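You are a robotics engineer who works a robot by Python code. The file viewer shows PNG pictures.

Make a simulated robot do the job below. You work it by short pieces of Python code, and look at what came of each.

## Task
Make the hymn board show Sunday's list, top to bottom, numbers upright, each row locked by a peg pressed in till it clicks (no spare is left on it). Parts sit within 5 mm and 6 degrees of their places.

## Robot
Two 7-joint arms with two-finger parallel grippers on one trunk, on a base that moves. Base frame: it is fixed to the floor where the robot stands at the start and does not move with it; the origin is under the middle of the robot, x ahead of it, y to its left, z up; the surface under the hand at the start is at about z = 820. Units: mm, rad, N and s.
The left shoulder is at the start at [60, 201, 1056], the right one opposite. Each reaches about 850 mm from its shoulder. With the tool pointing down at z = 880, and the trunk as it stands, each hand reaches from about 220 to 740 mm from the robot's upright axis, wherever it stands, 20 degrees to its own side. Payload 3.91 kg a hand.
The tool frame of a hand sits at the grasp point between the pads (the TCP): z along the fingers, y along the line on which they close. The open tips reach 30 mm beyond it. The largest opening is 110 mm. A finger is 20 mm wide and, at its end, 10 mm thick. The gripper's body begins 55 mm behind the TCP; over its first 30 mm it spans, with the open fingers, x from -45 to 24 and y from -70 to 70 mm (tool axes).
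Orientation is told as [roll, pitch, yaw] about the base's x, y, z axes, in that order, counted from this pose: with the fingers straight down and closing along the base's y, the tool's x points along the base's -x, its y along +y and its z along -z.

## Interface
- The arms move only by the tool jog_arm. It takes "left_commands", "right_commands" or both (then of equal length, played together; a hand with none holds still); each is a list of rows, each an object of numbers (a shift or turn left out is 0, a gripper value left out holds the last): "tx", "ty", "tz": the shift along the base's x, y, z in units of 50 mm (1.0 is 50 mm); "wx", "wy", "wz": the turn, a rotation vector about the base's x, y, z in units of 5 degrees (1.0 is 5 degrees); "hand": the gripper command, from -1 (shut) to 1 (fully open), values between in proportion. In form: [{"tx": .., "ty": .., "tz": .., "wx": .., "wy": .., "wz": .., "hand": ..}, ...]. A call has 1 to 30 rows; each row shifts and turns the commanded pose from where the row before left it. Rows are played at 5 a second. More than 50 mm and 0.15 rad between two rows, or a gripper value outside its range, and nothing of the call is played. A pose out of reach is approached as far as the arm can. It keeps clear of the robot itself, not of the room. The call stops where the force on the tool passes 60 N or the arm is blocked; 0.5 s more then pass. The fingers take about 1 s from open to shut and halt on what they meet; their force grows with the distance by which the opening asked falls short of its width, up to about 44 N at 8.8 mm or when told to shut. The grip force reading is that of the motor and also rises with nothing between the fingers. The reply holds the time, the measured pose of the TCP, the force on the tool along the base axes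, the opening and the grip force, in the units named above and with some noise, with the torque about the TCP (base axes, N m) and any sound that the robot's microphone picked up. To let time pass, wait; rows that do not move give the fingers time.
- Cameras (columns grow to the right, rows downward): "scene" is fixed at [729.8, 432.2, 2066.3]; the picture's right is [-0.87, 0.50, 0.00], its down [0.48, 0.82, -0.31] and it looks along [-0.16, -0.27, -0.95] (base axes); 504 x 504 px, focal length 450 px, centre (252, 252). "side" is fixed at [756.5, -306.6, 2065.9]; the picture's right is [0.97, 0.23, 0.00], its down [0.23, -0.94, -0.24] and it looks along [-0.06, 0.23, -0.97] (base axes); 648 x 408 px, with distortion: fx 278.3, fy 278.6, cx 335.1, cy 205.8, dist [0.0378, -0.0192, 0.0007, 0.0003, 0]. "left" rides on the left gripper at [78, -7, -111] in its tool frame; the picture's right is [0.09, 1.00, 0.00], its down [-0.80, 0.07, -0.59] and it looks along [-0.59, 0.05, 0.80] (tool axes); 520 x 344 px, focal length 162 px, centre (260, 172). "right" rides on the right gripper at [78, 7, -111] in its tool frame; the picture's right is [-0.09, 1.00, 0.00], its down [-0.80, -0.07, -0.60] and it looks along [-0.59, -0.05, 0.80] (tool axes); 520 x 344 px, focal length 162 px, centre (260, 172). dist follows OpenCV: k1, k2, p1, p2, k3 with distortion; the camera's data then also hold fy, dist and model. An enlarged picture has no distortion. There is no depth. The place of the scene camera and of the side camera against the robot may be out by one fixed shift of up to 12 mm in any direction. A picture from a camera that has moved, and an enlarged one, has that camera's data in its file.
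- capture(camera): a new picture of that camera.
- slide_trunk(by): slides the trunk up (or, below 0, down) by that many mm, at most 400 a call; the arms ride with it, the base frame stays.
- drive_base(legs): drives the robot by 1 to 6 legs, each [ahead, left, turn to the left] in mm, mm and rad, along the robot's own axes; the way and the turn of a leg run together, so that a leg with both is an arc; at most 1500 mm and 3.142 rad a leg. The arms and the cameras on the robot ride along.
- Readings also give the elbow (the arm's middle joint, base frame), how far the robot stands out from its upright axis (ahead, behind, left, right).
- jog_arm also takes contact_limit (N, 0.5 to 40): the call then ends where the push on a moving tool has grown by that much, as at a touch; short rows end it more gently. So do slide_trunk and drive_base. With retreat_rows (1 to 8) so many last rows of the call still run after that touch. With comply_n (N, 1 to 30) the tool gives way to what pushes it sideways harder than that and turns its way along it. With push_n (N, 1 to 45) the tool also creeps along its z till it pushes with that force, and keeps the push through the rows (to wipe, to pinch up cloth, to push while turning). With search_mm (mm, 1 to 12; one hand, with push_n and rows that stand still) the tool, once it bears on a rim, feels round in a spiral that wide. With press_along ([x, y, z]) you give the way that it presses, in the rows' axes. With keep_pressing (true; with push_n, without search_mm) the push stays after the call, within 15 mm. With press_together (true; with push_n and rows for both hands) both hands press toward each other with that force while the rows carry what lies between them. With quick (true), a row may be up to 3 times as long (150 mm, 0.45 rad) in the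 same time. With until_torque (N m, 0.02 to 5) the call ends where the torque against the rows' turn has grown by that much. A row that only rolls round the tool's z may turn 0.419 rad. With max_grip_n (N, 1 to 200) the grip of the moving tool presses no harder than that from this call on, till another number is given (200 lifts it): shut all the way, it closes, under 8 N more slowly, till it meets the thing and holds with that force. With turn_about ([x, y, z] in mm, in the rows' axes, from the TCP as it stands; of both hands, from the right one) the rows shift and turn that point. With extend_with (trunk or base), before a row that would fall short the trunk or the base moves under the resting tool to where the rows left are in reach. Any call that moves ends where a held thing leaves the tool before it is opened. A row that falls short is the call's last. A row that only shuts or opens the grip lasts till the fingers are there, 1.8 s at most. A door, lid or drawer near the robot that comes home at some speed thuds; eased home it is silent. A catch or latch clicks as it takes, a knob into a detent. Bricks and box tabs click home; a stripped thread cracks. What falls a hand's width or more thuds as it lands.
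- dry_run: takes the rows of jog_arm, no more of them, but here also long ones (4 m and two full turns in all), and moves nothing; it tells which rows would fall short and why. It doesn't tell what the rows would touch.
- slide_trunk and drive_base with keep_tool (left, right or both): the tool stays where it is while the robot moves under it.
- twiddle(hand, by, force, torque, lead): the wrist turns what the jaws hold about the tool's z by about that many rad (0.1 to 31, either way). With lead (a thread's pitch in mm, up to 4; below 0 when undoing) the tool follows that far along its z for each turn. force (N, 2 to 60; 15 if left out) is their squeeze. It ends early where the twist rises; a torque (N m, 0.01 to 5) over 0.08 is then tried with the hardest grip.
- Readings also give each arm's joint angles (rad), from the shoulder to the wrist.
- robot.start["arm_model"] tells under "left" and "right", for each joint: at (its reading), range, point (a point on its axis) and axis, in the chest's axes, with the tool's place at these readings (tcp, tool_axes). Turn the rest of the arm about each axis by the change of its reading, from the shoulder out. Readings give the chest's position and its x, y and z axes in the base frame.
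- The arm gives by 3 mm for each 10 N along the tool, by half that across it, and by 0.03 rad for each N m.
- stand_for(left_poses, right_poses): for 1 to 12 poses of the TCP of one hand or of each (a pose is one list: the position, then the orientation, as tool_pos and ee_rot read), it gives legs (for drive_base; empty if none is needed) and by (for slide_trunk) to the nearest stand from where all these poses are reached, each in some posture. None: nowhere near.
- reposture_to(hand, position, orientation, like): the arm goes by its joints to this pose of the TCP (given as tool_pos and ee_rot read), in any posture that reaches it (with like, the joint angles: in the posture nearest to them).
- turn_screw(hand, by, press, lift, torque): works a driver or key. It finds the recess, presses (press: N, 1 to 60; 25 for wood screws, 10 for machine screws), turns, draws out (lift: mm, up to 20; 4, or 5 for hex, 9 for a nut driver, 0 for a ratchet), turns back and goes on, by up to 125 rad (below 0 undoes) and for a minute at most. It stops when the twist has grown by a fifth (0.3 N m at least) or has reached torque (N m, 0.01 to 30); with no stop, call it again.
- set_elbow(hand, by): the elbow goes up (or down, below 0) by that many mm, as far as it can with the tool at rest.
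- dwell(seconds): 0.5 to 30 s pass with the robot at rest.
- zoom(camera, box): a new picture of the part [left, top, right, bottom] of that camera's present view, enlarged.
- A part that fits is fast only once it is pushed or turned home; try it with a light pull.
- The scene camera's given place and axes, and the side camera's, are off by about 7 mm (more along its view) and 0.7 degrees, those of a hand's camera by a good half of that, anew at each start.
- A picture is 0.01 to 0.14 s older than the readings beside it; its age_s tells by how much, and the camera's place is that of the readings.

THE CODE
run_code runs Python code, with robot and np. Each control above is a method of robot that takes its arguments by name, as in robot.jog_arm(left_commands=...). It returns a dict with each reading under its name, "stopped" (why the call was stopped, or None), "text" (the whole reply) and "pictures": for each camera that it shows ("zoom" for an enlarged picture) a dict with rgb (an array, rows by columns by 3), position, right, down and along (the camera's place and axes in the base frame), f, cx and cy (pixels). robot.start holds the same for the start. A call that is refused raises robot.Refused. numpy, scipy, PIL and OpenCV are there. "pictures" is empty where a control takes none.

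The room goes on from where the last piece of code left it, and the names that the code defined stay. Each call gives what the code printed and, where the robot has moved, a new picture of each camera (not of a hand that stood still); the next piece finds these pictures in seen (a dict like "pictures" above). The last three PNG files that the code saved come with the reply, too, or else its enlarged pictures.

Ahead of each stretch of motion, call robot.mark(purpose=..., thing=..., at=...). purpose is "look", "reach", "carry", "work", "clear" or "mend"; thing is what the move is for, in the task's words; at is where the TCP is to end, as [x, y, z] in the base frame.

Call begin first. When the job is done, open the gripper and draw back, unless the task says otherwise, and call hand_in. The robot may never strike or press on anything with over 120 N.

Request:
begin()

```text
The code runs in /workdir/runs/start0.
t: 0.0
left_tool_pos: [368.7, 250.8, 1066.9]
left_ee_rot: [0.0, 0.002, 0.001]
left_wrist_force: [-0.6, 0.5, 0.4]
left_wrist_torque: [-0.01, 0.0, 0.01]
left_finger_gap: 109.8
left_finger_force: 0.1
left_joint angles: [-0.082, 0.058, 0.012, 1.897, -0.37, 1.244, 0.225]
left_elbow: [79.2, 317.4, 1372.9]
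right_tool_pos: [443.9, -19.7, 1097.3]
right_ee_rot: [0.001, 0.002, -0.001]
right_wrist_force: [0.9, 0.3, -0.2]
right_wrist_torque: [0.0, 0.03, 0.01]
right_finger_gap: 109.8
right_finger_force: 0.1
right_joint angles: [-0.654, 0.538, -0.099, 1.431, -0.248, 1.372, 0.637]
right_elbow: [195.7, -201.5, 1363.8]
trunk travel left (down, up): [-500.0, 90.0]
robot x, y, heading: [1.5, -0.3, -0.001]
stands out: [497.0, 287.0, 383.0, 298.0]
chest position: [1.4, 0.7, 1055.3]
chest axes: [[1.0, 0.0, -0.0015], [0.0, 1.0, -0.0006], [0.0015, 0.0006, 1.0]]
at 0 s; pictures: scene, right, left, side
```

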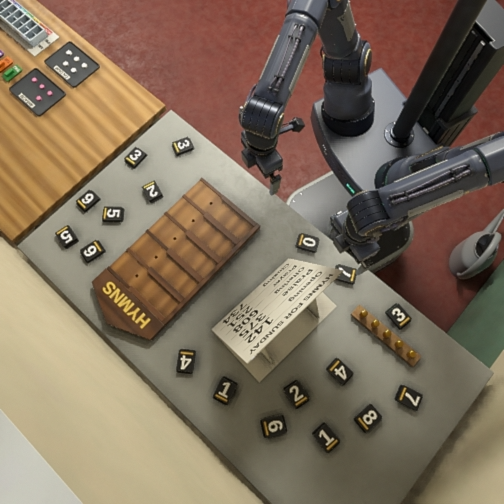

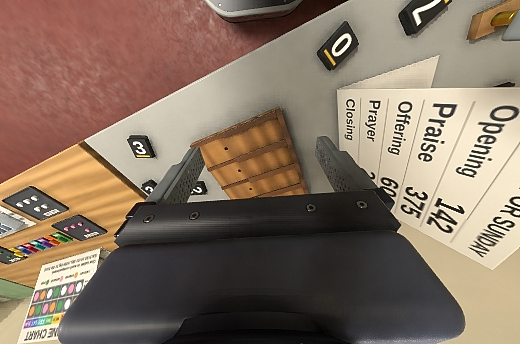

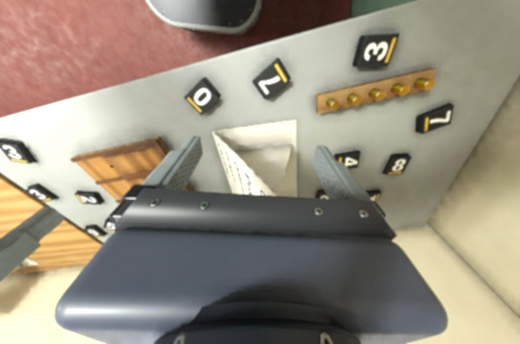

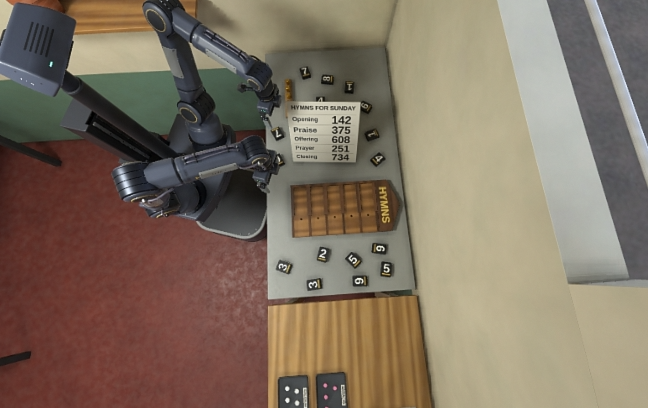

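```python
from PIL import Image
print(robot.start.keys())
for k,v in robot.start['pictures'].items():
    print(k,{a:(b if a!='rgb' else b.shape) for a,b in v.items()})
z=robot.zoom(camera='side',box=[270,160,410,300])
print(z['text'])
print({a:(b if a!='rgb' else b.shape) for a,b in z['pictures']['zoom'].items()})
z2=robot.zoom(camera='side',box=[265,50,405,190])
z3=robot.zoom(camera='scene',box=[80,165,280,365])
```

```text
dict_keys(['stopped', 'text', 't', 'left_tool_pos', 'left_ee_rot', 'left_wrist_force', 'left_wrist_torque', 'left_finger_gap', 'left_finger_force', 'left_joint angles', 'left_elbow', 'right_tool_pos', 'right_ee_rot', 'right_wrist_force', 'right_wrist_torque', 'right_finger_gap', 'right_finger_force', 'right_joint angles', 'right_elbow', 'trunk travel left (down, up)', 'robot x, y, heading', 'stands out', 'chest position', 'chest axes', 'pictures', 'arm_model'])
scene {'position': array([ 729.8,  432.2, 2066.3]), 'right': array([-0.8655,  0.5009,  0.    ]), 'down': array([ 0.4761,  0.8227, -0.3107]), 'along': array([-0.1556, -0.2689, -0.9505]), 'f': 449.7, 'cx': 252.0, 'cy': 252.0, 'age_s': 0.088, 'rgb': (504, 504, 3)}
right {'position': array([ 366.5,  -12.1, 1209.1]), 'right': array([ 0.0881,  0.9961, -0.0035]), 'down': array([ 0.8019, -0.0689,  0.5935]), 'along': array([ 0.591 , -0.0552, -0.8048]), 'f': 162.5, 'cx': 260.0, 'cy': 172.0, 'age_s': 0.093, 'rgb': (344, 520, 3)}
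left {'position': array([ 290.8,  243.4, 1178.6]), 'right': array([-0.0876,  0.9961, -0.0016]), 'down': array([0.8018, 0.0714, 0.5933]), 'along': array([ 0.5912,  0.0507, -0.8049]), 'f': 162.5, 'cx': 260.0, 'cy': 172.0, 'age_s': 0.098, 'rgb': (344, 520, 3)}
side {'position': array([ 756.5, -306.6, 2065.9]), 'right': array([0.9726, 0.2324, 0.    ]), 'down': array([ 0.2258, -0.9448, -0.2376]), 'along': array([-0.0552,  0.2311, -0.9714]), 'f': 278.3, 'cx': 335.1, 'cy': 205.8, 'fy': 278.6, 'dist': array([ 0.0378, -0.0192,  0.0007,  0.0003,  0.    ]), 'model': 'radial', 'age_s': 0.102, 'rgb': (408, 648, 3)}
2.95 times; it has an f, cx and cy of its own
{'position': array([ 756.5, -306.6, 2065.9]), 'right': array([0.9726, 0.2324, 0.    ]), 'down': array([ 0.2258, -0.9448, -0.2376]), 'along': array([-0.0552,  0.2311, -0.9714]), 'f': 819.6, 'cx': 309.6, 'cy': 134.6, 'age_s': 0.102, 'rgb': (411, 648, 3)}
at 0 s; pictures: 002_zoom.png, 003_zoom.png, 004_zoom.png
```

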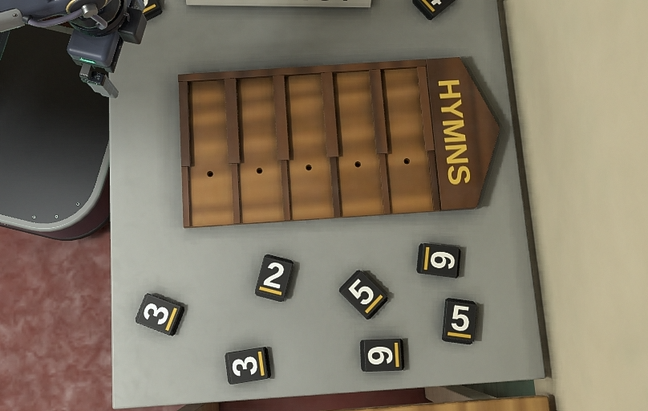

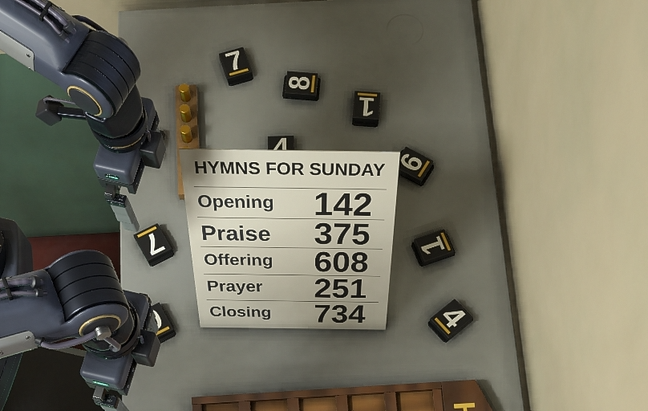

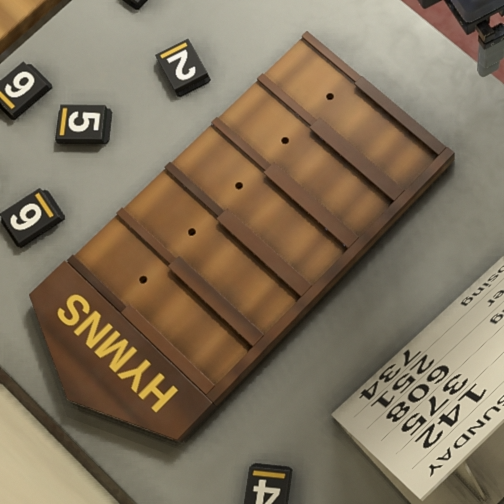

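```python
za=robot.zoom(camera='scene',box=[170,170,270,270])
zb=robot.zoom(camera='scene',box=[335,285,435,385])
zc=robot.zoom(camera='side',box=[285,175,385,245])
print(za['text'],zb['text'],zc['text'])
```

```text
5.04 times; it has an f, cx and cy of its own 5.04 times; it has an f, cx and cy of its own 5.88 times; it has an f, cx and cy of its own
at 0 s; pictures: 005_zoom.png, 006_zoom.png, 007_zoom.png
```

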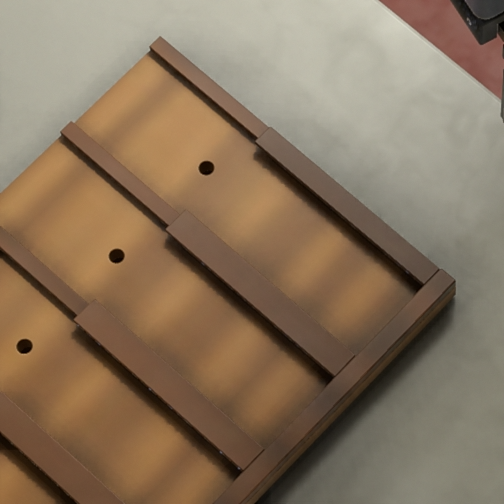

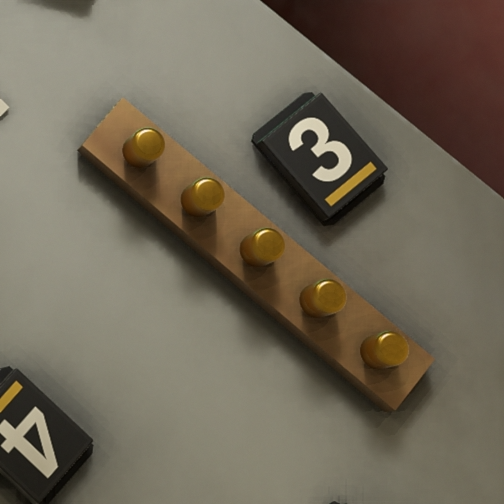

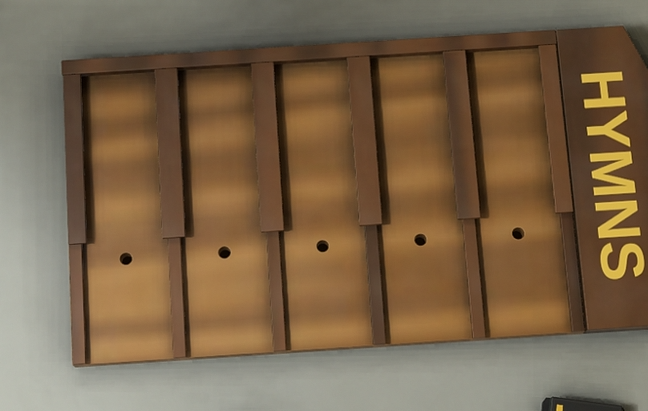

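```python
zd=robot.zoom(camera='scene',box=[45,125,205,285])
ze=robot.zoom(camera='scene',box=[165,320,305,460])
zf=robot.zoom(camera='scene',box=[275,300,435,460])
```

```text
at 0 s; pictures: 008_zoom.png, 009_zoom.png, 010_zoom.png
```

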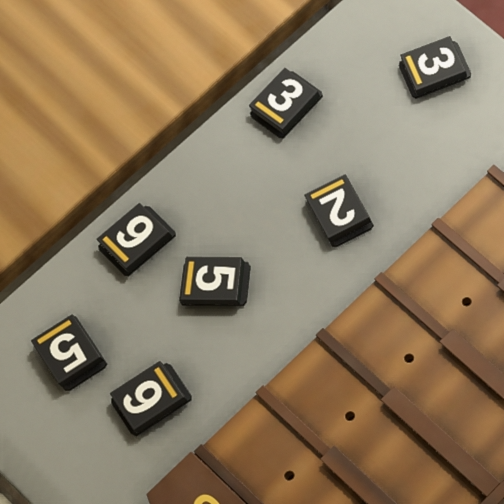

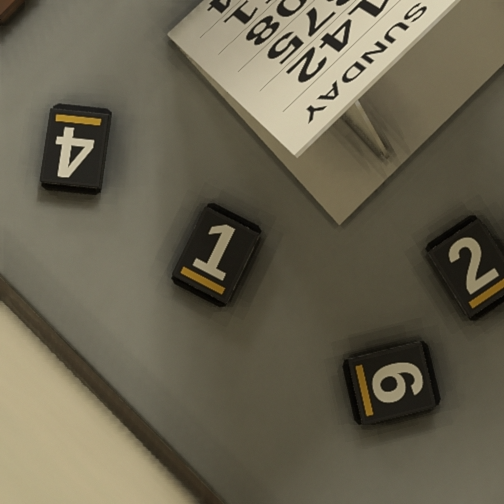

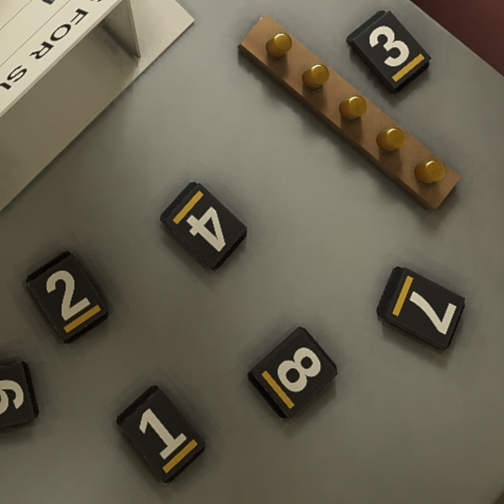

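```python
import cv2
from scipy.spatial.transform import Rotation as Rot
def proj(c,P):
    P=np.asarray(P,float); d=P-c['position']
    x=d@c['right']; y=d@c['down']; zz=d@c['along']
    x=x/zz; y=y/zz
    if 'dist' in c:
        k1,k2,p1,p2,k3=c['dist']; r2=x*x+y*y; rad=1+k1*r2+k2*r2*r2+k3*r2**3
        x,y=x*rad+2*p1*x*y+p2*(r2+2*x*x), y*rad+p1*(r2+2*y*y)+2*p2*x*y
    return np.stack([c['cx']+c['f']*x, c['cy']+c.get('fy',c['f'])*y],-1)
def ray(c,uv):
    u,v=uv
    x=(u-c['cx'])/c['f']; y=(v-c['cy'])/c.get('fy',c['f'])
    if 'dist' in c:
        p=cv2.undistortPoints(np.array([[[x,y]]],float),np.eye(3),np.array(c['dist']))[0,0]; x,y=p
    d=c['along']+x*c['right']+y*c['down']
    return d/np.linalg.norm(d)
def onz(c,uv,z):
    d=ray(c,uv); return c['position']+d*(z-c['position'][2])/d[2]
def tri(obs):
    A=np.zeros((3,3));b=np.zeros(3)
    for c,uv in obs:
        d=ray(c,uv);M=np.eye(3)-np.outer(d,d);A+=M;b+=M@c['position']
    P=np.linalg.solve(A,b)
    return P,[float(np.linalg.norm(np.cross(P-c['position'],ray(c,uv)))) for c,uv in obs]
def ortho(c,x0,x1,y0,y1,z,s=2.0):
    # picture up = +x, picture left = +y
    xs=x1-(np.arange(int((x1-x0)*s))+0.5)/s; ys=y1-(np.arange(int((y1-y0)*s))+0.5)/s
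    X,Y=np.meshgrid(xs,ys,indexing='ij')
    P=np.stack([X,Y,np.full_like(X,z)],-1)
    uv=proj(c,P).astype(np.float32)-0.5
    im=cv2.remap(np.ascontiguousarray(c['rgb']),uv[...,0],uv[...,1],cv2.INTER_CUBIC)
    h,w=c['rgb'].shape[:2]
    m=(uv[...,0]>=1)&(uv[...,0]<w-2)&(uv[...,1]>=1)&(uv[...,1]<h-2)&((P-c['position'])@c['along']>0)
    return im,m
Z=lambda r:r['pictures']['zoom']
# holes
sc=Z(z3); sd=Z(zc)
hs=[(330,96.5),(285,140.5),(239,186),(192,232),(143.5,279.5)]
hd=[(125.5,259),(224,253),(322,246.5),(420,240),(517.5,233.5)]
for a,b in zip(hs,hd):
    print(tri([(sc,a),(sd,b)]), onz(sc,a,830),onz(sd,b,830))
# mosaics
tiles_scene=[];tiles_side=[]
for u in range(0,504,84):
    for v in range(84,504,84):
        tiles_scene.append(Z(robot.zoom(camera='scene',box=[max(u-4,0),v-4,min(u+88,504),min(v+88,504)])))
for u in (255,340):
    for v in range(35,310,55):
        tiles_side.append(Z(robot.zoom(camera='side',box=[u,v,u+100,v+64])))
def mosaic(cs,x0,x1,y0,y1,z,s):
    out=None
    for c in cs:
        im,m=ortho(c,x0,x1,y0,y1,z,s)
        if out is None: out=np.zeros_like(im)
        out[m]=im[m]
    return out
def grid(im,x0,x1,y0,y1,s,step=100):
    im=im.copy()
    for x in range(int(np.ceil(x0/step))*step,int(x1)+1,step):
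        r=int((x1-x)*s); cv2.line(im,(0,r),(12,r),(0,255,255),1); cv2.putText(im,str(x),(14,r+4),0,0.4,(0,255,255),1)
        for y in range(int(np.ceil(y0/step))*step,int(y1)+1,step):
            cc=int((y1-y)*s); cv2.drawMarker(im,(cc,r),(0,255,255),0,7,1)
    for y in range(int(np.ceil(y0/step))*step,int(y1)+1,step):
        cc=int((y1-y)*s); cv2.putText(im,str(y),(cc-12,12),0,0.4,(0,255,255),1)
    return im
B=(320,1000,-480,740)
Image.fromarray(grid(mosaic(tiles_scene,*B,835,1.2),*B,1.2)).save('m_scene.png')
Image.fromarray(grid(mosaic(tiles_side,*B,835,1.2),*B,1.2)).save('m_side.png')
```

```text
(array([ 555.38675529, -109.46650617,  836.64315441]), [2.4821722764519207, 2.482172276452075]) [ 556.96164377 -112.11474159  830.        ] [ 551.772643  -108.4444534  830.       ]
(array([627.38664562, -87.11421654, 835.00191357]), [2.5583979765234295, 2.55839797652337]) [629.54504126 -89.00670603 830.        ] [624.28097835 -86.28733054 830.        ]
(array([699.39506167, -64.31905828, 833.1582055 ]), [2.7889461716210318, 2.7889461716209594]) [702.1108843  -65.42371686 830.        ] [696.45214354 -63.79846167 830.        ]
(array([771.34276563, -41.66016845, 832.40866535]), [2.606676148807388, 2.6066761488074226]) [774.0345045  -42.49172724 830.        ] [768.76239896 -41.26625165 830.        ]
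(array([843.45203283, -18.943727  , 831.41665514]), [2.708301559476031, 2.7083015594760713]) [846.30294483 -19.42121918 830.        ] [840.83678586 -18.78026655 830.        ]
at 0 s; pictures: m_scene.png, m_side.png
```

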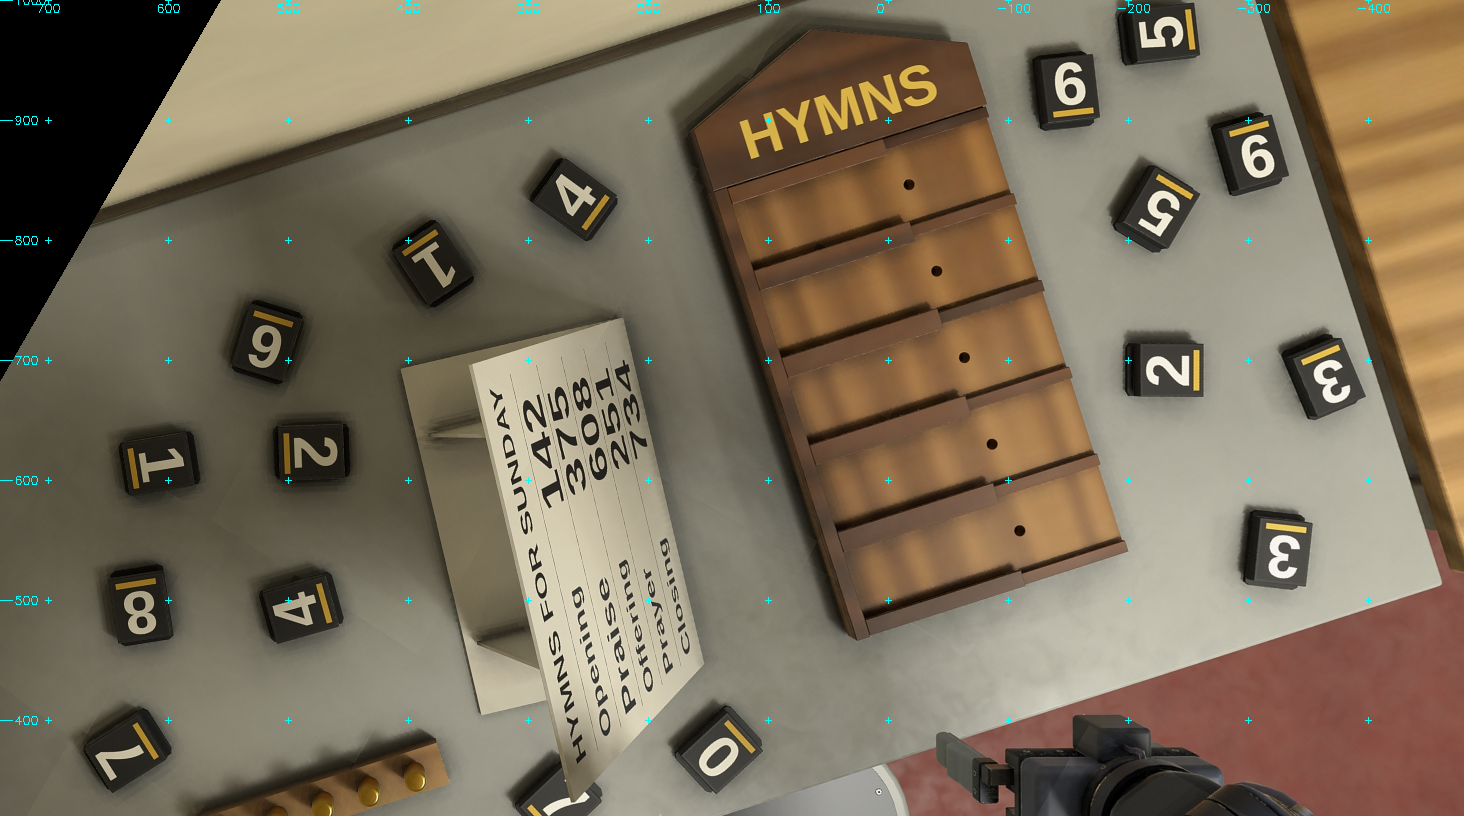

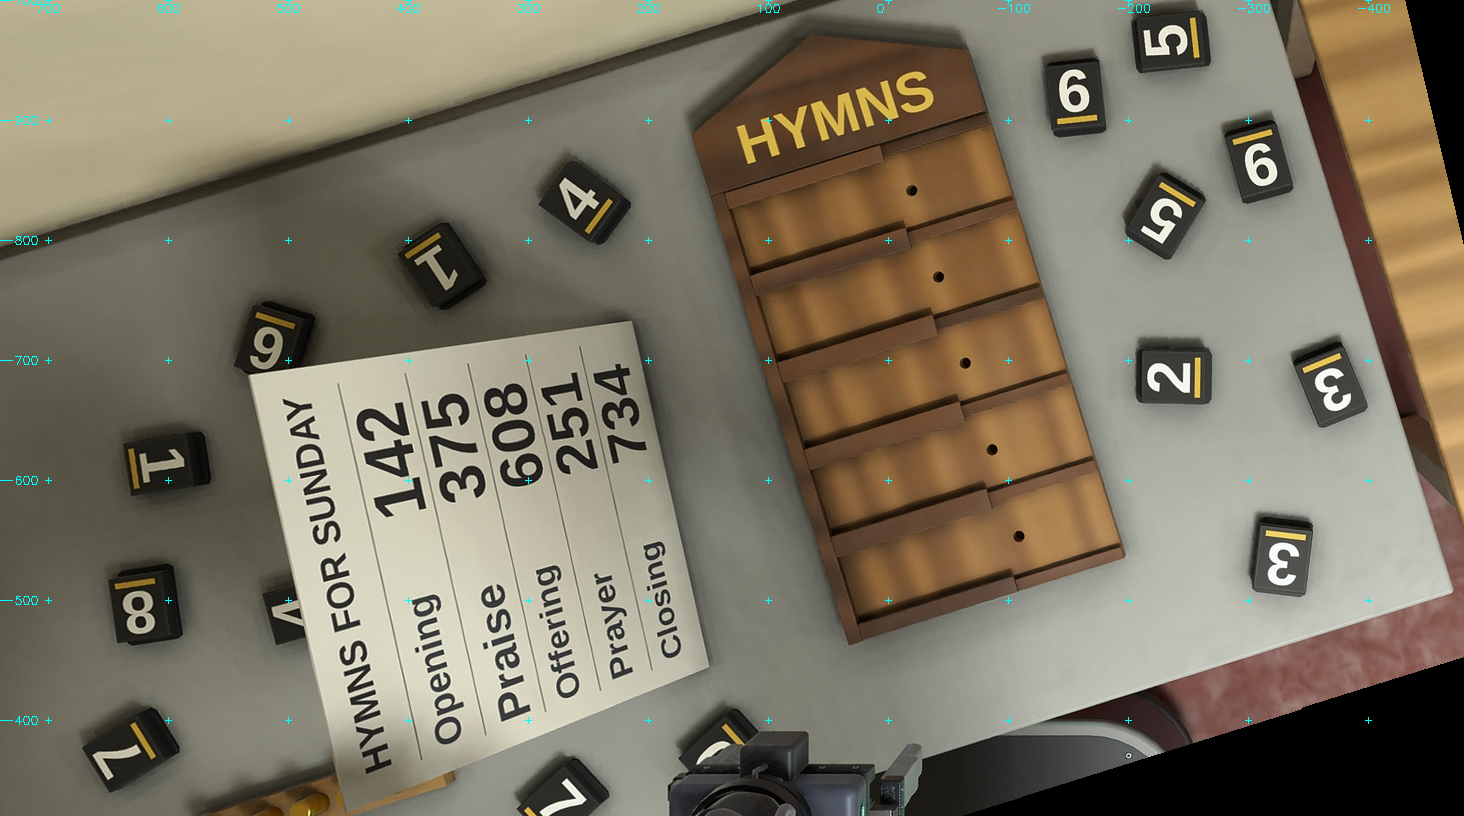

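```python
import json
np.set_printoptions(precision=3,suppress=True,linewidth=160)
am=robot.start['arm_model']
for h in am:
    print(h, am[h])
r1=robot.zoom(camera='scene',box=[230,0,504,274])
r2=robot.zoom(camera='side',box=[0,0,320,260])
r3=robot.zoom(camera='scene',box=[330,170,504,504])
```

```text
left {'at': [-0.08238, 0.05672, 0.01257, 1.89717, -0.36966, 1.24355, 0.2248], 'range': [[-2.25147, 2.25147], [-1.46608, 2.05949], [-2.56563, 2.56563], [0.03491, 2.6529], [-2.86234, 2.86234], [-2.00713, 2.00713], [-3.00197, 3.00197]], 'point': [[58.6, 145.7, -150.8], [58.4, 200.8, 0.4], [64.0, 235.0, 95.7], [77.1, 314.8, 318.1], [169.3, 293.8, 286.1], [365.3, 249.1, 218.3], [365.4, 249.1, 148.3]], 'axis': [[-0.0014, 0.3423, 0.9396], [0.0828, 0.9364, -0.3411], [-0.0552, -0.3374, -0.9398], [0.0953, 0.9351, -0.3413], [-0.9238, 0.2108, 0.3197], [0.2228, 0.9749, 0.0011], [-0.002, -0.0006, 1.0]], 'slides': [False, False, False, False, False, False, False], 'tcp': [365.7, 249.2, 13.3], 'tool_axes': [[-1.0, -0.0001, -0.002], [-0.0001, 1.0, 0.0006], [0.002, 0.0006, -1.0]]}
right {'at': [-0.65415, 0.53826, -0.09983, 1.43082, -0.24836, 1.37183, 0.63722], 'range': [[-2.25147, 2.25147], [-1.46608, 2.05949], [-2.56563, 2.56563], [0.03491, 2.6529], [-2.86234, 2.86234], [-2.00713, 2.00713], [-3.00197, 3.00197]], 'point': [[58.6, -146.8, -151.0], [58.4, -202.0, 0.2], [99.5, -202.2, 92.9], [195.4, -202.7, 309.2], [274.2, -144.5, 289.6], [441.4, -20.7, 248.1], [441.6, -20.7, 178.1]], 'axis': [[0.0014, 0.3435, -0.9392], [-0.609, 0.7452, 0.2716], [0.4054, -0.0019, 0.9141], [-0.538, 0.808, 0.2403], [0.7884, 0.5832, -0.1958], [-0.5948, 0.8039, -0.0008], [0.002, 0.0006, -1.0]], 'slides': [False, False, False, False, False, False, False], 'tcp': [441.8, -20.6, 43.1], 'tool_axes': [[-1.0, 0.0001,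 -0.002], [0.0001, 1.0, 0.0005], [0.002, 0.0006, -1.0]]}
at 0 s; pictures: 051_zoom.png, 052_zoom.png, 053_zoom.png
```

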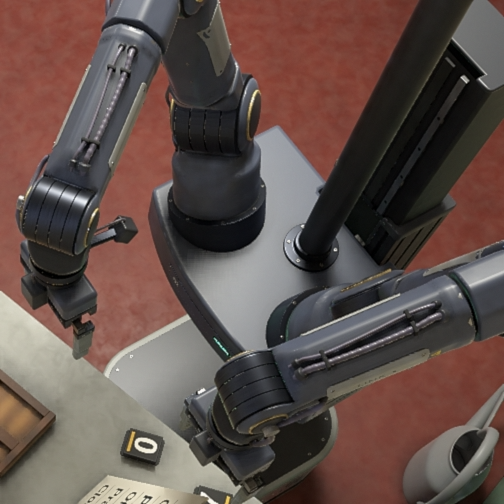

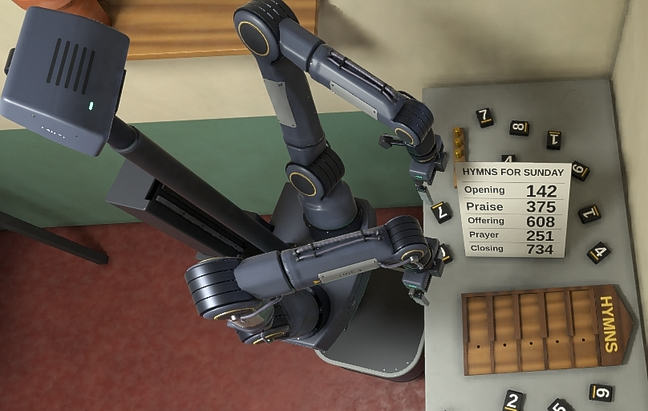

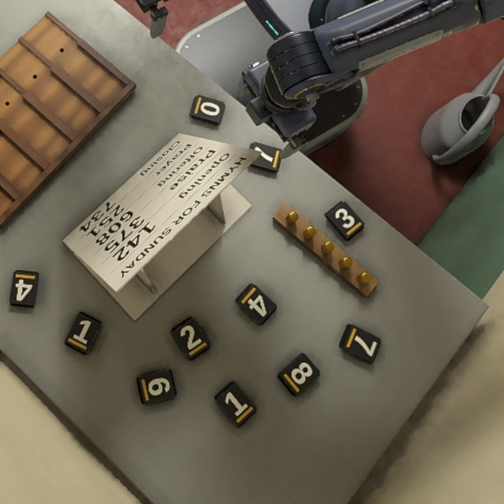

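```python
S=robot.start['pictures']
TH=np.arctan2(-18.94+109.47,843.45-555.39); print(np.degrees(TH))
def UV(P):
    P=np.asarray(P,float); c,s=np.cos(TH),np.sin(TH)
    o=P.copy(); o[...,0]=c*P[...,0]+s*P[...,1]; o[...,1]=-s*P[...,0]+c*P[...,1]; return o
def XY(P):
    P=np.asarray(P,float); c,s=np.cos(TH),np.sin(TH)
    o=P.copy(); o[...,0]=c*P[...,0]-s*P[...,1]; o[...,1]=s*P[...,0]+c*P[...,1]; return o
for zb_ in (0,150,250,300):
    print(zb_,[onz(S['left'],p,zb_).round() for p in [(165,20),(205,30),(240,32),(262,5)]],[onz(S['right'],p,zb_).round() for p in [(225,19),(270,17),(298,2)]])
    print('   ',[onz(Z(r1),p,zb_).round() for p in [(105,370),(160,325),(335,420)]],[onz(Z(r2),p,zb_).round() for p in [(320,355),(400,375),(420,355)]])
ra=robot.zoom(camera='left',box=[100,0,330,150])
rb=robot.zoom(camera='side',box=[240,270,440,330])
rc=robot.zoom(camera='scene',box=[100,70,200,170])
```

```text
17.446619496077727
0 [array([ 197., -276.,    0.]), array([220., -67.,   0.]), array([211., 124.,   0.]), array([ 96., 235.,   0.])] [array([ 204., -194.,    0.]), array([218.,  51.,   0.]), array([174., 200.,   0.])]
    [array([ 105., -297.,    0.]), array([ -99., -337.,    0.]), array([-351.,  136.,    0.])] [array([-309., -192.,    0.]), array([  91., -195.,    0.]), array([155., -81.,   0.])]
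150 [array([ 209., -210.,  150.]), array([229., -28., 150.]), array([221., 139., 150.]), array([121., 236., 150.])] [array([ 224., -171.,  150.]), array([236.,  43., 150.]), array([198., 173., 150.])]
    [array([ 150., -244.,  150.]), array([ -39., -281.,  150.]), array([-273.,  158.,  150.])] [array([-232., -200.,  150.]), array([ 139., -203.,  150.]), array([199., -97., 150.])]
250 [array([ 217., -166.,  250.]), array([235.,  -1., 250.]), array([228., 149., 250.]), array([137., 237., 250.])] [array([ 238., -156.,  250.]), array([249.,  38., 250.]), array([214., 156., 250.])]
    [array([ 180., -208.,  250.]), array([   1., -244.,  250.]), array([-221.,  172.,  250.])] [array([-180., -206.,  250.]), array([ 171., -208.,  250.]), array([ 228., -108.,  250.])]
300 [array([ 221., -144.,  300.]), array([238.,  12., 300.]), array([232., 154., 300.]), array([146., 237., 300.])] [array([ 244., -149.,  300.]), array([255.,  36., 300.]), array([222., 147., 300.])]
    [array([ 195., -191.,  300.]), array([  21., -225.,  300.]), array([-194.,  179.,  300.])] [array([-155., -209.,  300.]), array([ 188., -211.,  300.]), array([ 242., -114.,  300.])]
at 0 s; pictures: 054_zoom.png, 055_zoom.png, 056_zoom.png
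```

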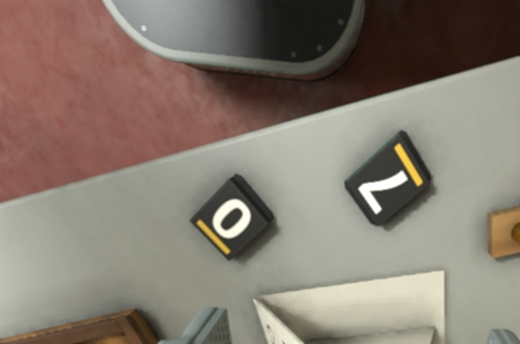

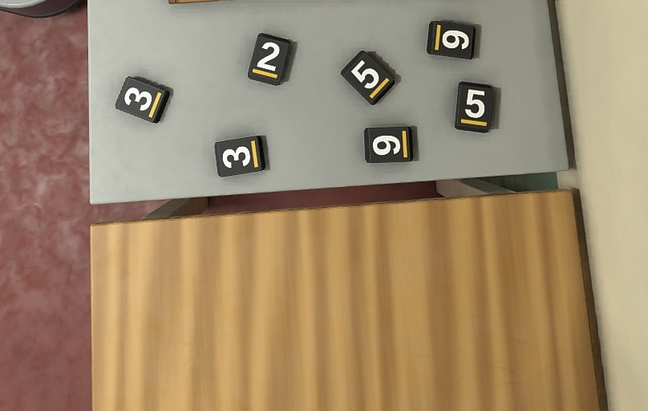

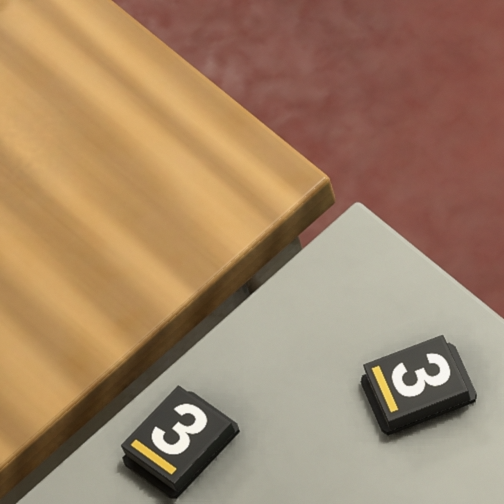

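```python
c1=robot.zoom(camera='scene',box=[295,70,435,210])
c2=robot.zoom(camera='side',box=[120,90,280,250])
```

```text
at 0 s; pictures: 057_zoom.png, 058_zoom.png
```

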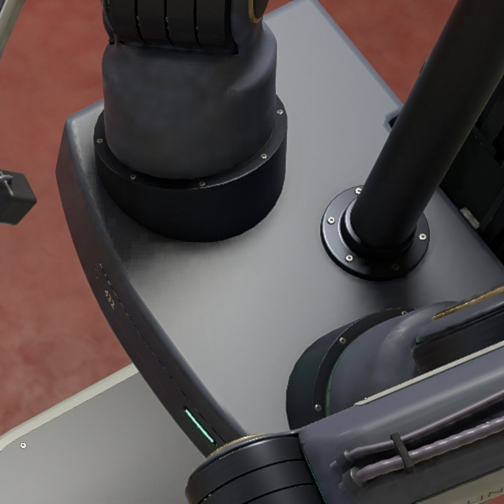

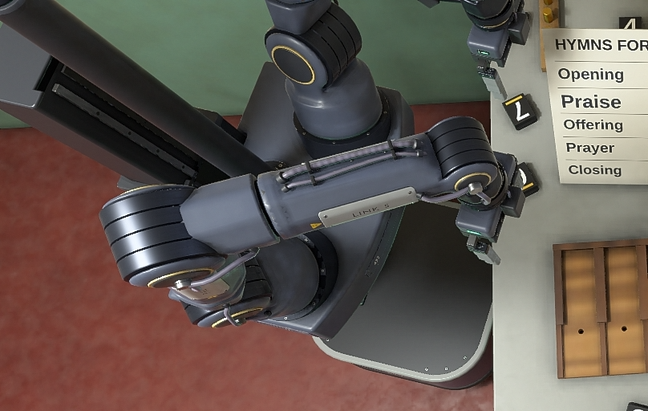

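```python
print('logo',tri([(Z(c1),(108,296)),(Z(c2),(377,259))]))
print('corner top',tri([(Z(c1),(66,124)),(Z(c2),(312,333))]))
print('corner low',tri([(Z(c1),(57,166)),(Z(c2),(330,340))]))
print('base screw',tri([(Z(c1),(23,445)),(Z(c2),(427,368))]))
# card corners via the ortho pictures (z=835)
def from_m(cam,px,py): return (S[cam],proj(S[cam],[1000-py/1.2,740-px/1.2,835]))
for n,a,b in [('top far',(470,365),(249,376)),('top near',(575,800),(345,812)),('low far',(623,318),(632,321)),('low near',(703,663),(709,666))]:
    P,e=tri([from_m('scene',*a),from_m('side',*b)]); print(n,P,UV(P),e)
P,e=tri([from_m('scene',1442,584),from_m('side',1452,592)]); print('table corner',P,UV(P),e)
def ortho_uv(c,u0,u1,v0,v1,z,s):
    us=u1-(np.arange(int((u1-u0)*s))+0.5)/s; vs=v1-(np.arange(int((v1-v0)*s))+0.5)/s
    X,Y=np.meshgrid(us,vs,indexing='ij')
    P=XY(np.stack([X,Y,np.full_like(X,z)],-1))
    uv=proj(c,P).astype(np.float32)-0.5
    im=cv2.remap(np.ascontiguousarray(c['rgb']),uv[...,0],uv[...,1],cv2.INTER_CUBIC)
    h,w=c['rgb'].shape[:2]
    m=(uv[...,0]>=1)&(uv[...,0]<w-2)&(uv[...,1]>=1)&(uv[...,1]<h-2)&((P-c['position'])@c['along']>0)
    return im,m
def mosaic_uv(cs,*a):
    out=None
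    for c in cs:
        im,m=ortho_uv(c,*a)
        if out is None: out=np.zeros_like(im)
        out[m]=im[m]
    return out
B=(430,700,-520,-90)
Image.fromarray(grid(mosaic_uv(tiles_scene,*B,835,3),*B,3,50)).save('m_scene.png')
Image.fromarray(grid(mosaic_uv(tiles_side,*B,835,3),*B,3,50)).save('m_side.png')
```

```text
logo (array([180.232, -72.827, 864.265]), [1.6514027639005018, 1.651402763900826])
corner top (array([ 127.358, -224.504,  883.566]), [2.959364939633513, 2.9593649396332937])
corner low (array([ 128.355, -224.722,  822.185]), [1.8744991981213681, 1.8744991981214527])
base screw (array([ 112.081, -199.54 ,  274.532]), [2.456311809860079, 2.456311809860092])
top far [ 701.618  365.044 1080.677] [ 778.788  137.894 1080.677] [1.0195651460004798, 1.019565146000542]
top near [ 413.769  296.031 1088.473] [ 483.49   158.358 1088.473] [1.1485103933492506, 1.1485103933491623]
low far [733.675 218.654 822.543] [765.479 -11.373 822.543] [1.4121965822692688, 1.4121965822693625]
low near [444.294 152.191 826.735] [469.484  11.982 826.735] [1.3112949749560958, 1.3112949749560772]
table corner [ 507.709 -471.378  822.594] [ 343.026 -601.913  822.594] [3.427548670310088, 3.427548670310047]
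at 0 s; pictures: m_scene.png, m_side.png
```

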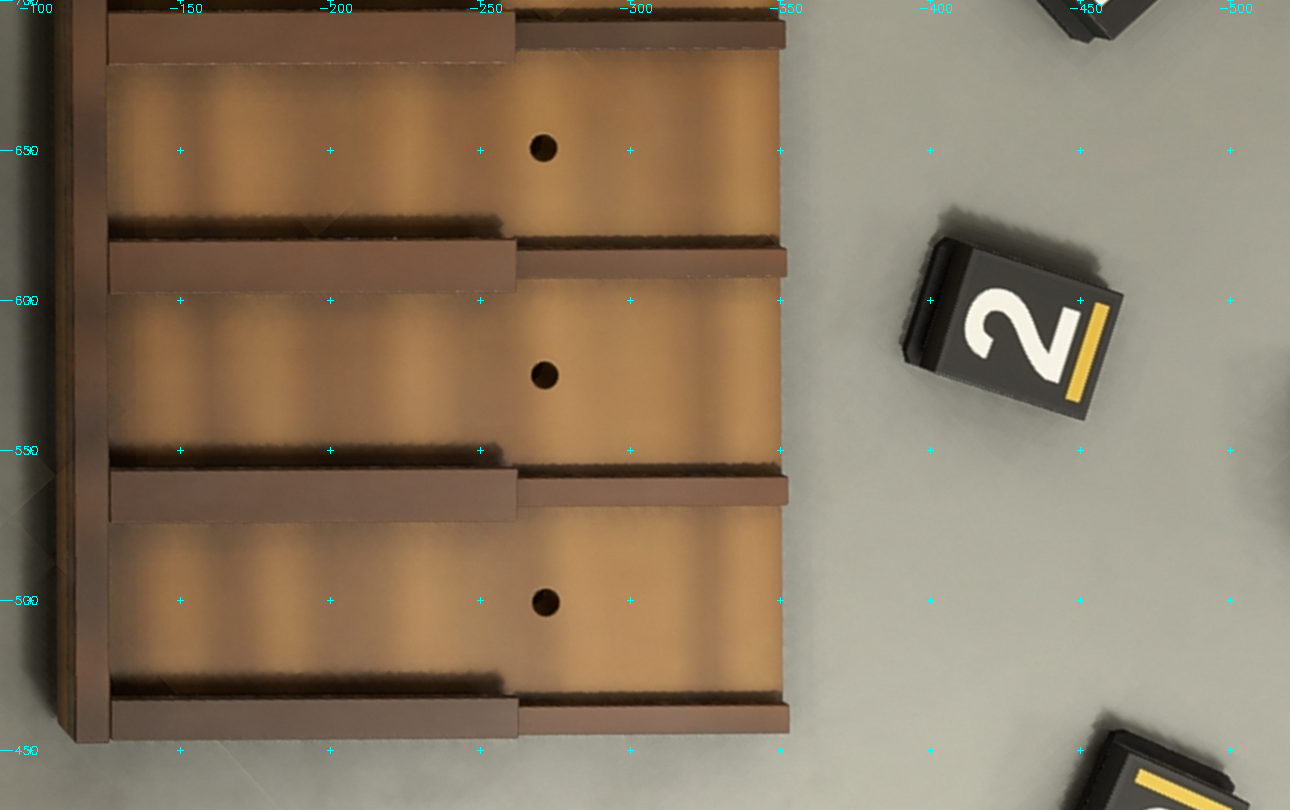

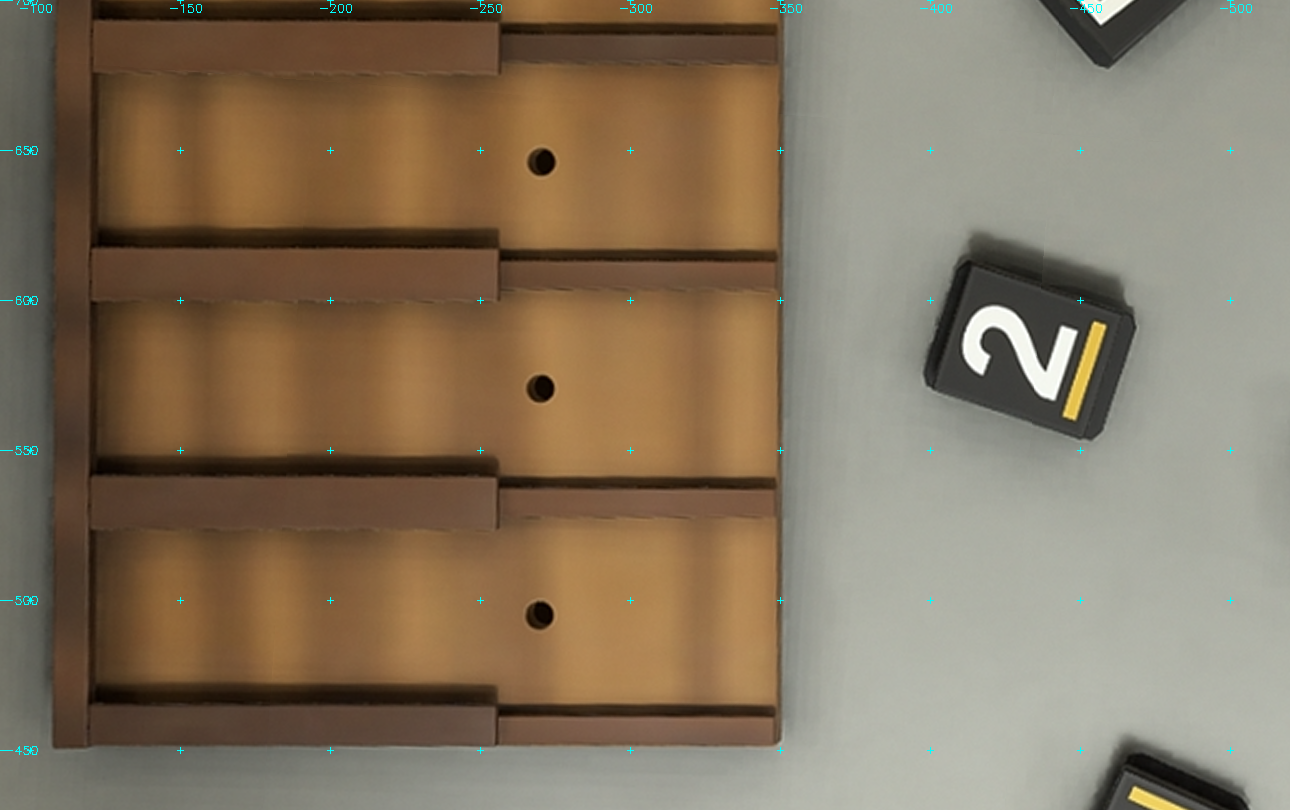

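```python
B=(700,1040,-120,260)
Image.fromarray(grid(mosaic_uv(tiles_scene,*B,822,2.5),*B,2.5,50)).save('m_scene.png')
Image.fromarray(grid(mosaic_uv(tiles_side,*B,822,2.5),*B,2.5,50)).save('m_side.png')
approx={'6':(834,-422),'5b':(854,-512),'9r':(740,-555),'5a':(718,-465),'2R':(588,-431),'3b':(542,-553),'3a':(417,-473),
'4a':(872,-5),'1a':(856,124),'9l':(838,280),'2L':(738,269),'1b':(767,392),'8':(660,445),'4b':(618,319),'7a':(548,491),'0':(401,22),'7b':(401,160),'3L':(400,390)}
rows_=[]
for cs in (tiles_scene,tiles_side):
    ims=[]
    for k,(u,v) in approx.items():
        im=mosaic_uv(cs,u-50,u+50,v-50,v+50,838,1.6); cv2.putText(im,k,(2,12),0,0.45,(0,255,255),1); ims.append(im)
    rows_+= [np.hstack(ims[:9]),np.hstack(ims[9:])]
Image.fromarray(np.vstack([rows_[0],rows_[2],rows_[1],rows_[3]])).save('tiles.png')
```

```text
at 0 s; pictures: m_scene.png, m_side.png, tiles.png
```

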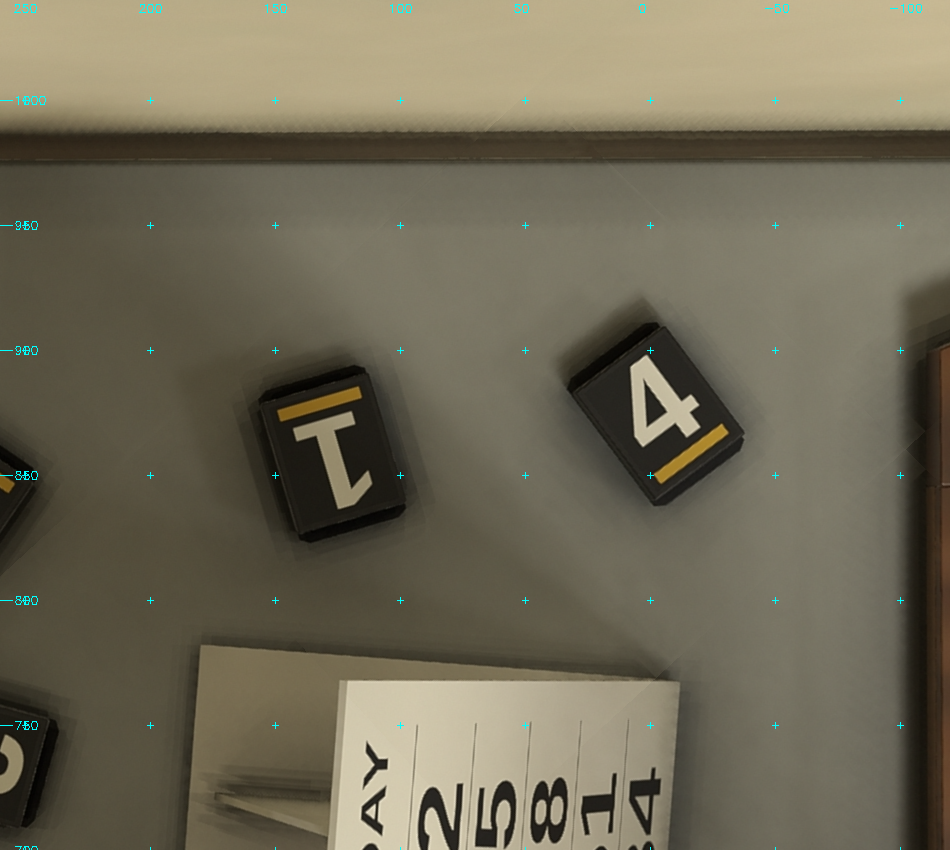

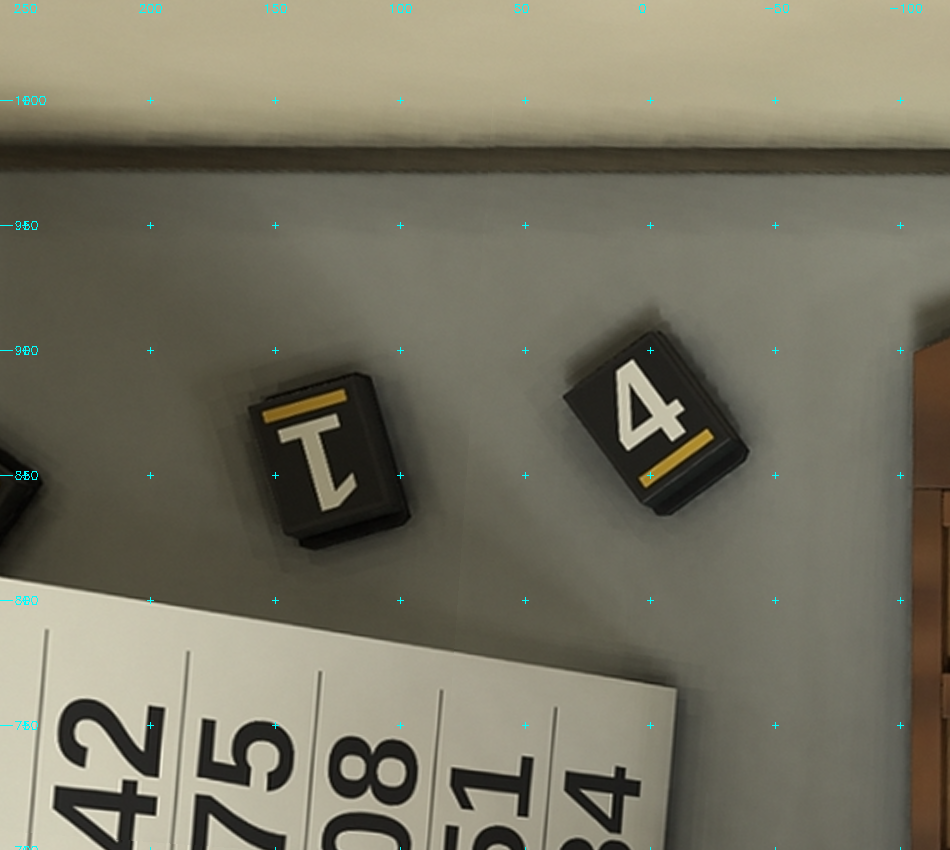

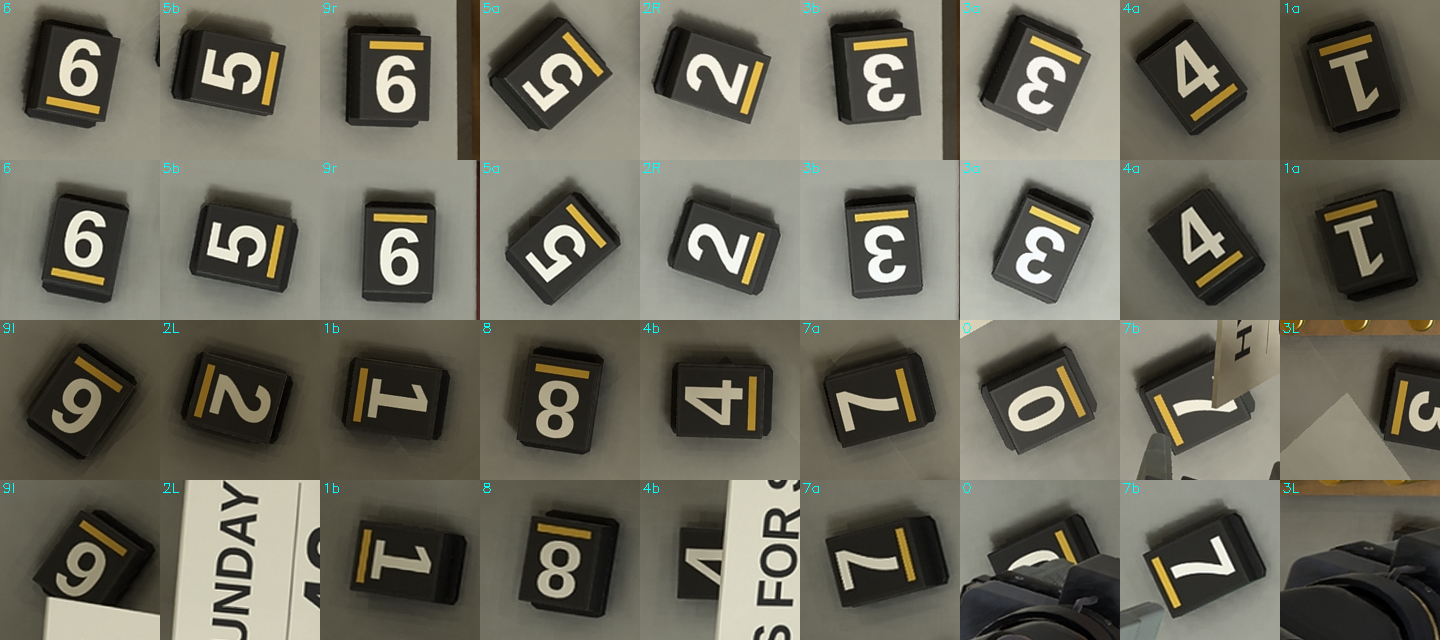

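```python
approx['3L']=(400,346)
def bar_fit(im,u1,v1,s,center=None,dbg=False):
    f=im.astype(float)
    yel=(f[...,0]+f[...,1])/2-f[...,2]
    br=f.mean(-1)
    hsv=cv2.cvtColor(im,cv2.COLOR_RGB2HSV)
    m=((hsv[...,1]>125)&(hsv[...,0]>13)&(hsv[...,0]<32)&(hsv[...,2]>90)).astype(np.uint8)
    n,lab,st,cen=cv2.connectedComponentsWithStats(m)
    best=None
    h,w=m.shape
    for i in range(1,n):
        a=st[i,4]/s/s
        if a<90 or a>330: continue
        d=np.hypot(cen[i][0]-w/2,cen[i][1]-h/2)/s
        if best is None or abs(d-20)<best[0]: best=(abs(d-20),i)
    if best is None: return None
    mm=(lab==best[1]); md=cv2.dilate(mm.astype(np.uint8),np.ones((5,5)))>0
    hi=np.median(yel[mm]); lo=np.median(yel[md&~mm]); lo=min(lo,np.percentile(yel[md&~mm],20))
    wgt=np.clip((yel-lo)/(hi-lo),0,1)*md
    wgt=np.clip((wgt-0.25)*2,0,1)
    r,c=np.nonzero(md); ww=wgt[r,c]
    P=np.stack([u1-(r+0.5)/s,v1-(c+0.5)/s],-1)
    mu=(P*ww[:,None]).sum(0)/ww.sum(); C=((P-mu).T*ww)@(P-mu)/ww.sum()
    ev,evec=np.linalg.eigh(C); up=evec[:,0]
    cc=np.array([u1-h/2/s,v1-w/2/s])
    if up@(cc-mu)<0: up=-up
    return mu,np.degrees(np.arctan2(up[1],up[0])),np.sqrt(12*ev[::-1])
T0={}
for k,(u,v) in approx.items():
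    res=[]
    for cs in (tiles_scene,tiles_side):
        im=mosaic_uv(cs,u-45,u+45,v-45,v+45,838,4); res.append(bar_fit(im,u+45,v+45,4))
    s_=k+' '
    for r in res:
        s_+= ' | none' if r is None else ' | %s %.1f %s'%(r[0].round(1),r[1],r[2].round(1))
    if res[0] and res[1]:
        P,e=tri([(S[c],proj(S[c],XY([*r[0],838]))) for c,r in zip(('scene','side'),res)]); s_+=' -> %s'%UV(P).round(1)
    print(s_); T0[k]=res
u,v=542,-553
ims=[mosaic_uv(cs,u-45,u+45,v-45,v+45,840,6) for cs in (tiles_scene,tiles_side)]
Image.fromarray(np.hstack(ims)).save('t1.png')
B=(410,510,180,420)
ims=[grid(mosaic_uv(cs,*B,865,5),*B,5,50) for cs in (tiles_scene,tiles_side)]
Image.fromarray(np.vstack(ims)).save('t2.png')
```

```text
6  | [ 818.3 -417.6] -11.1 [33.3  4.8] | [ 811.2 -420.6] -11.4 [32.8  4.5] -> [ 815.4 -420.7  829.9]
5b  | [ 855.  -530.9] 79.2 [33.2  4.8] | [ 846.8 -534.1] 78.6 [32.8  4.5] -> [ 851.9 -535.2  828.8]
9r  | [ 761.5 -552.9] 178.3 [33.2  4.7] | [ 753.6 -555.3] 177.9 [32.9  4.5] -> [ 757.8 -556.4  830.5]
5a  | [ 734.  -479.3] 131.8 [33.3  4.8] | [ 726.8 -481.3] 131.4 [32.9  4.6] -> [ 730.5 -482.   831.5]
2R  | [ 583.1 -451. ] 72.4 [33.3  4.9] | [ 576.5 -451.7] 71.8 [32.9  4.6] -> [ 579.4 -452.3  834.2]
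3b  | [ 564.3 -553.3] -174.8 [33.2  4.8] | [ 557.1 -553.9] -175.2 [32.9  4.6] -> [ 560.2 -554.9  834.1]
3a  | [ 435.7 -482.9] 156.0 [33.3  4.8] | [ 429.5 -482.3] 155.8 [31.9  3.3] -> [ 432.3 -483.1  836.8]
4a  | [858.1 -13.8] 36.7 [33.3  4.7] | [853.9 -17.2] 36.0 [32.8  4.5] -> [856.8 -14.6 830.8]
1a  | [877.8 132.8] -163.6 [33.2  4.6] | [874.4 129.5] -164.2 [32.5  4.2] -> [876.9 132.8 831.2]
9l  | [854.  268.5] 145.5 [33.3  4.6] | [851.9 265.8] 145.2 [32.5  4.3] -> [853.5 269.  832.7]
2L  | [743.8 291.1] -105.3 [33.3  4.6] | none
1b  | [770.3 416.6] -98.3 [33.3  4.6] | [769.6 414.5] -99.0 [32.4  4.1] -> [770.1 417.3 834.3]
8  | [678.  443.5] 171.5 [33.3  4.6] | [677.9 442.4] 171.1 [32.7  4.2] -> [677.9 443.9 836.1]
4b  | [615.7 298.9] 88.2 [33.4  4.7] | none
7a  | [551.  474.8] 104.7 [33.4  4.7] | [551.4 475. ] 104.3 [32.7  4.5] -> [551.3 474.7 838.5]
0  | [406.3   2.6] 115.3 [33.4  4.7] | [409.1   6.1] 116.2 [21.   4.5] -> [409.6   3.5 844.9]
7b  | [388.4 179.6] -64.3 [33.5  4.8] | [386.9 181.1] -64.7 [32.9  4.7] -> [388.1 179.8 839.6]
3L  | [395.3 365.2] -100.3 [33.4  4.7] | [443.  346.5] 179.3 [88.5  3.6] -> [421.4 355.8 843.7]
at 0 s; pictures: t1.png, t2.png
```

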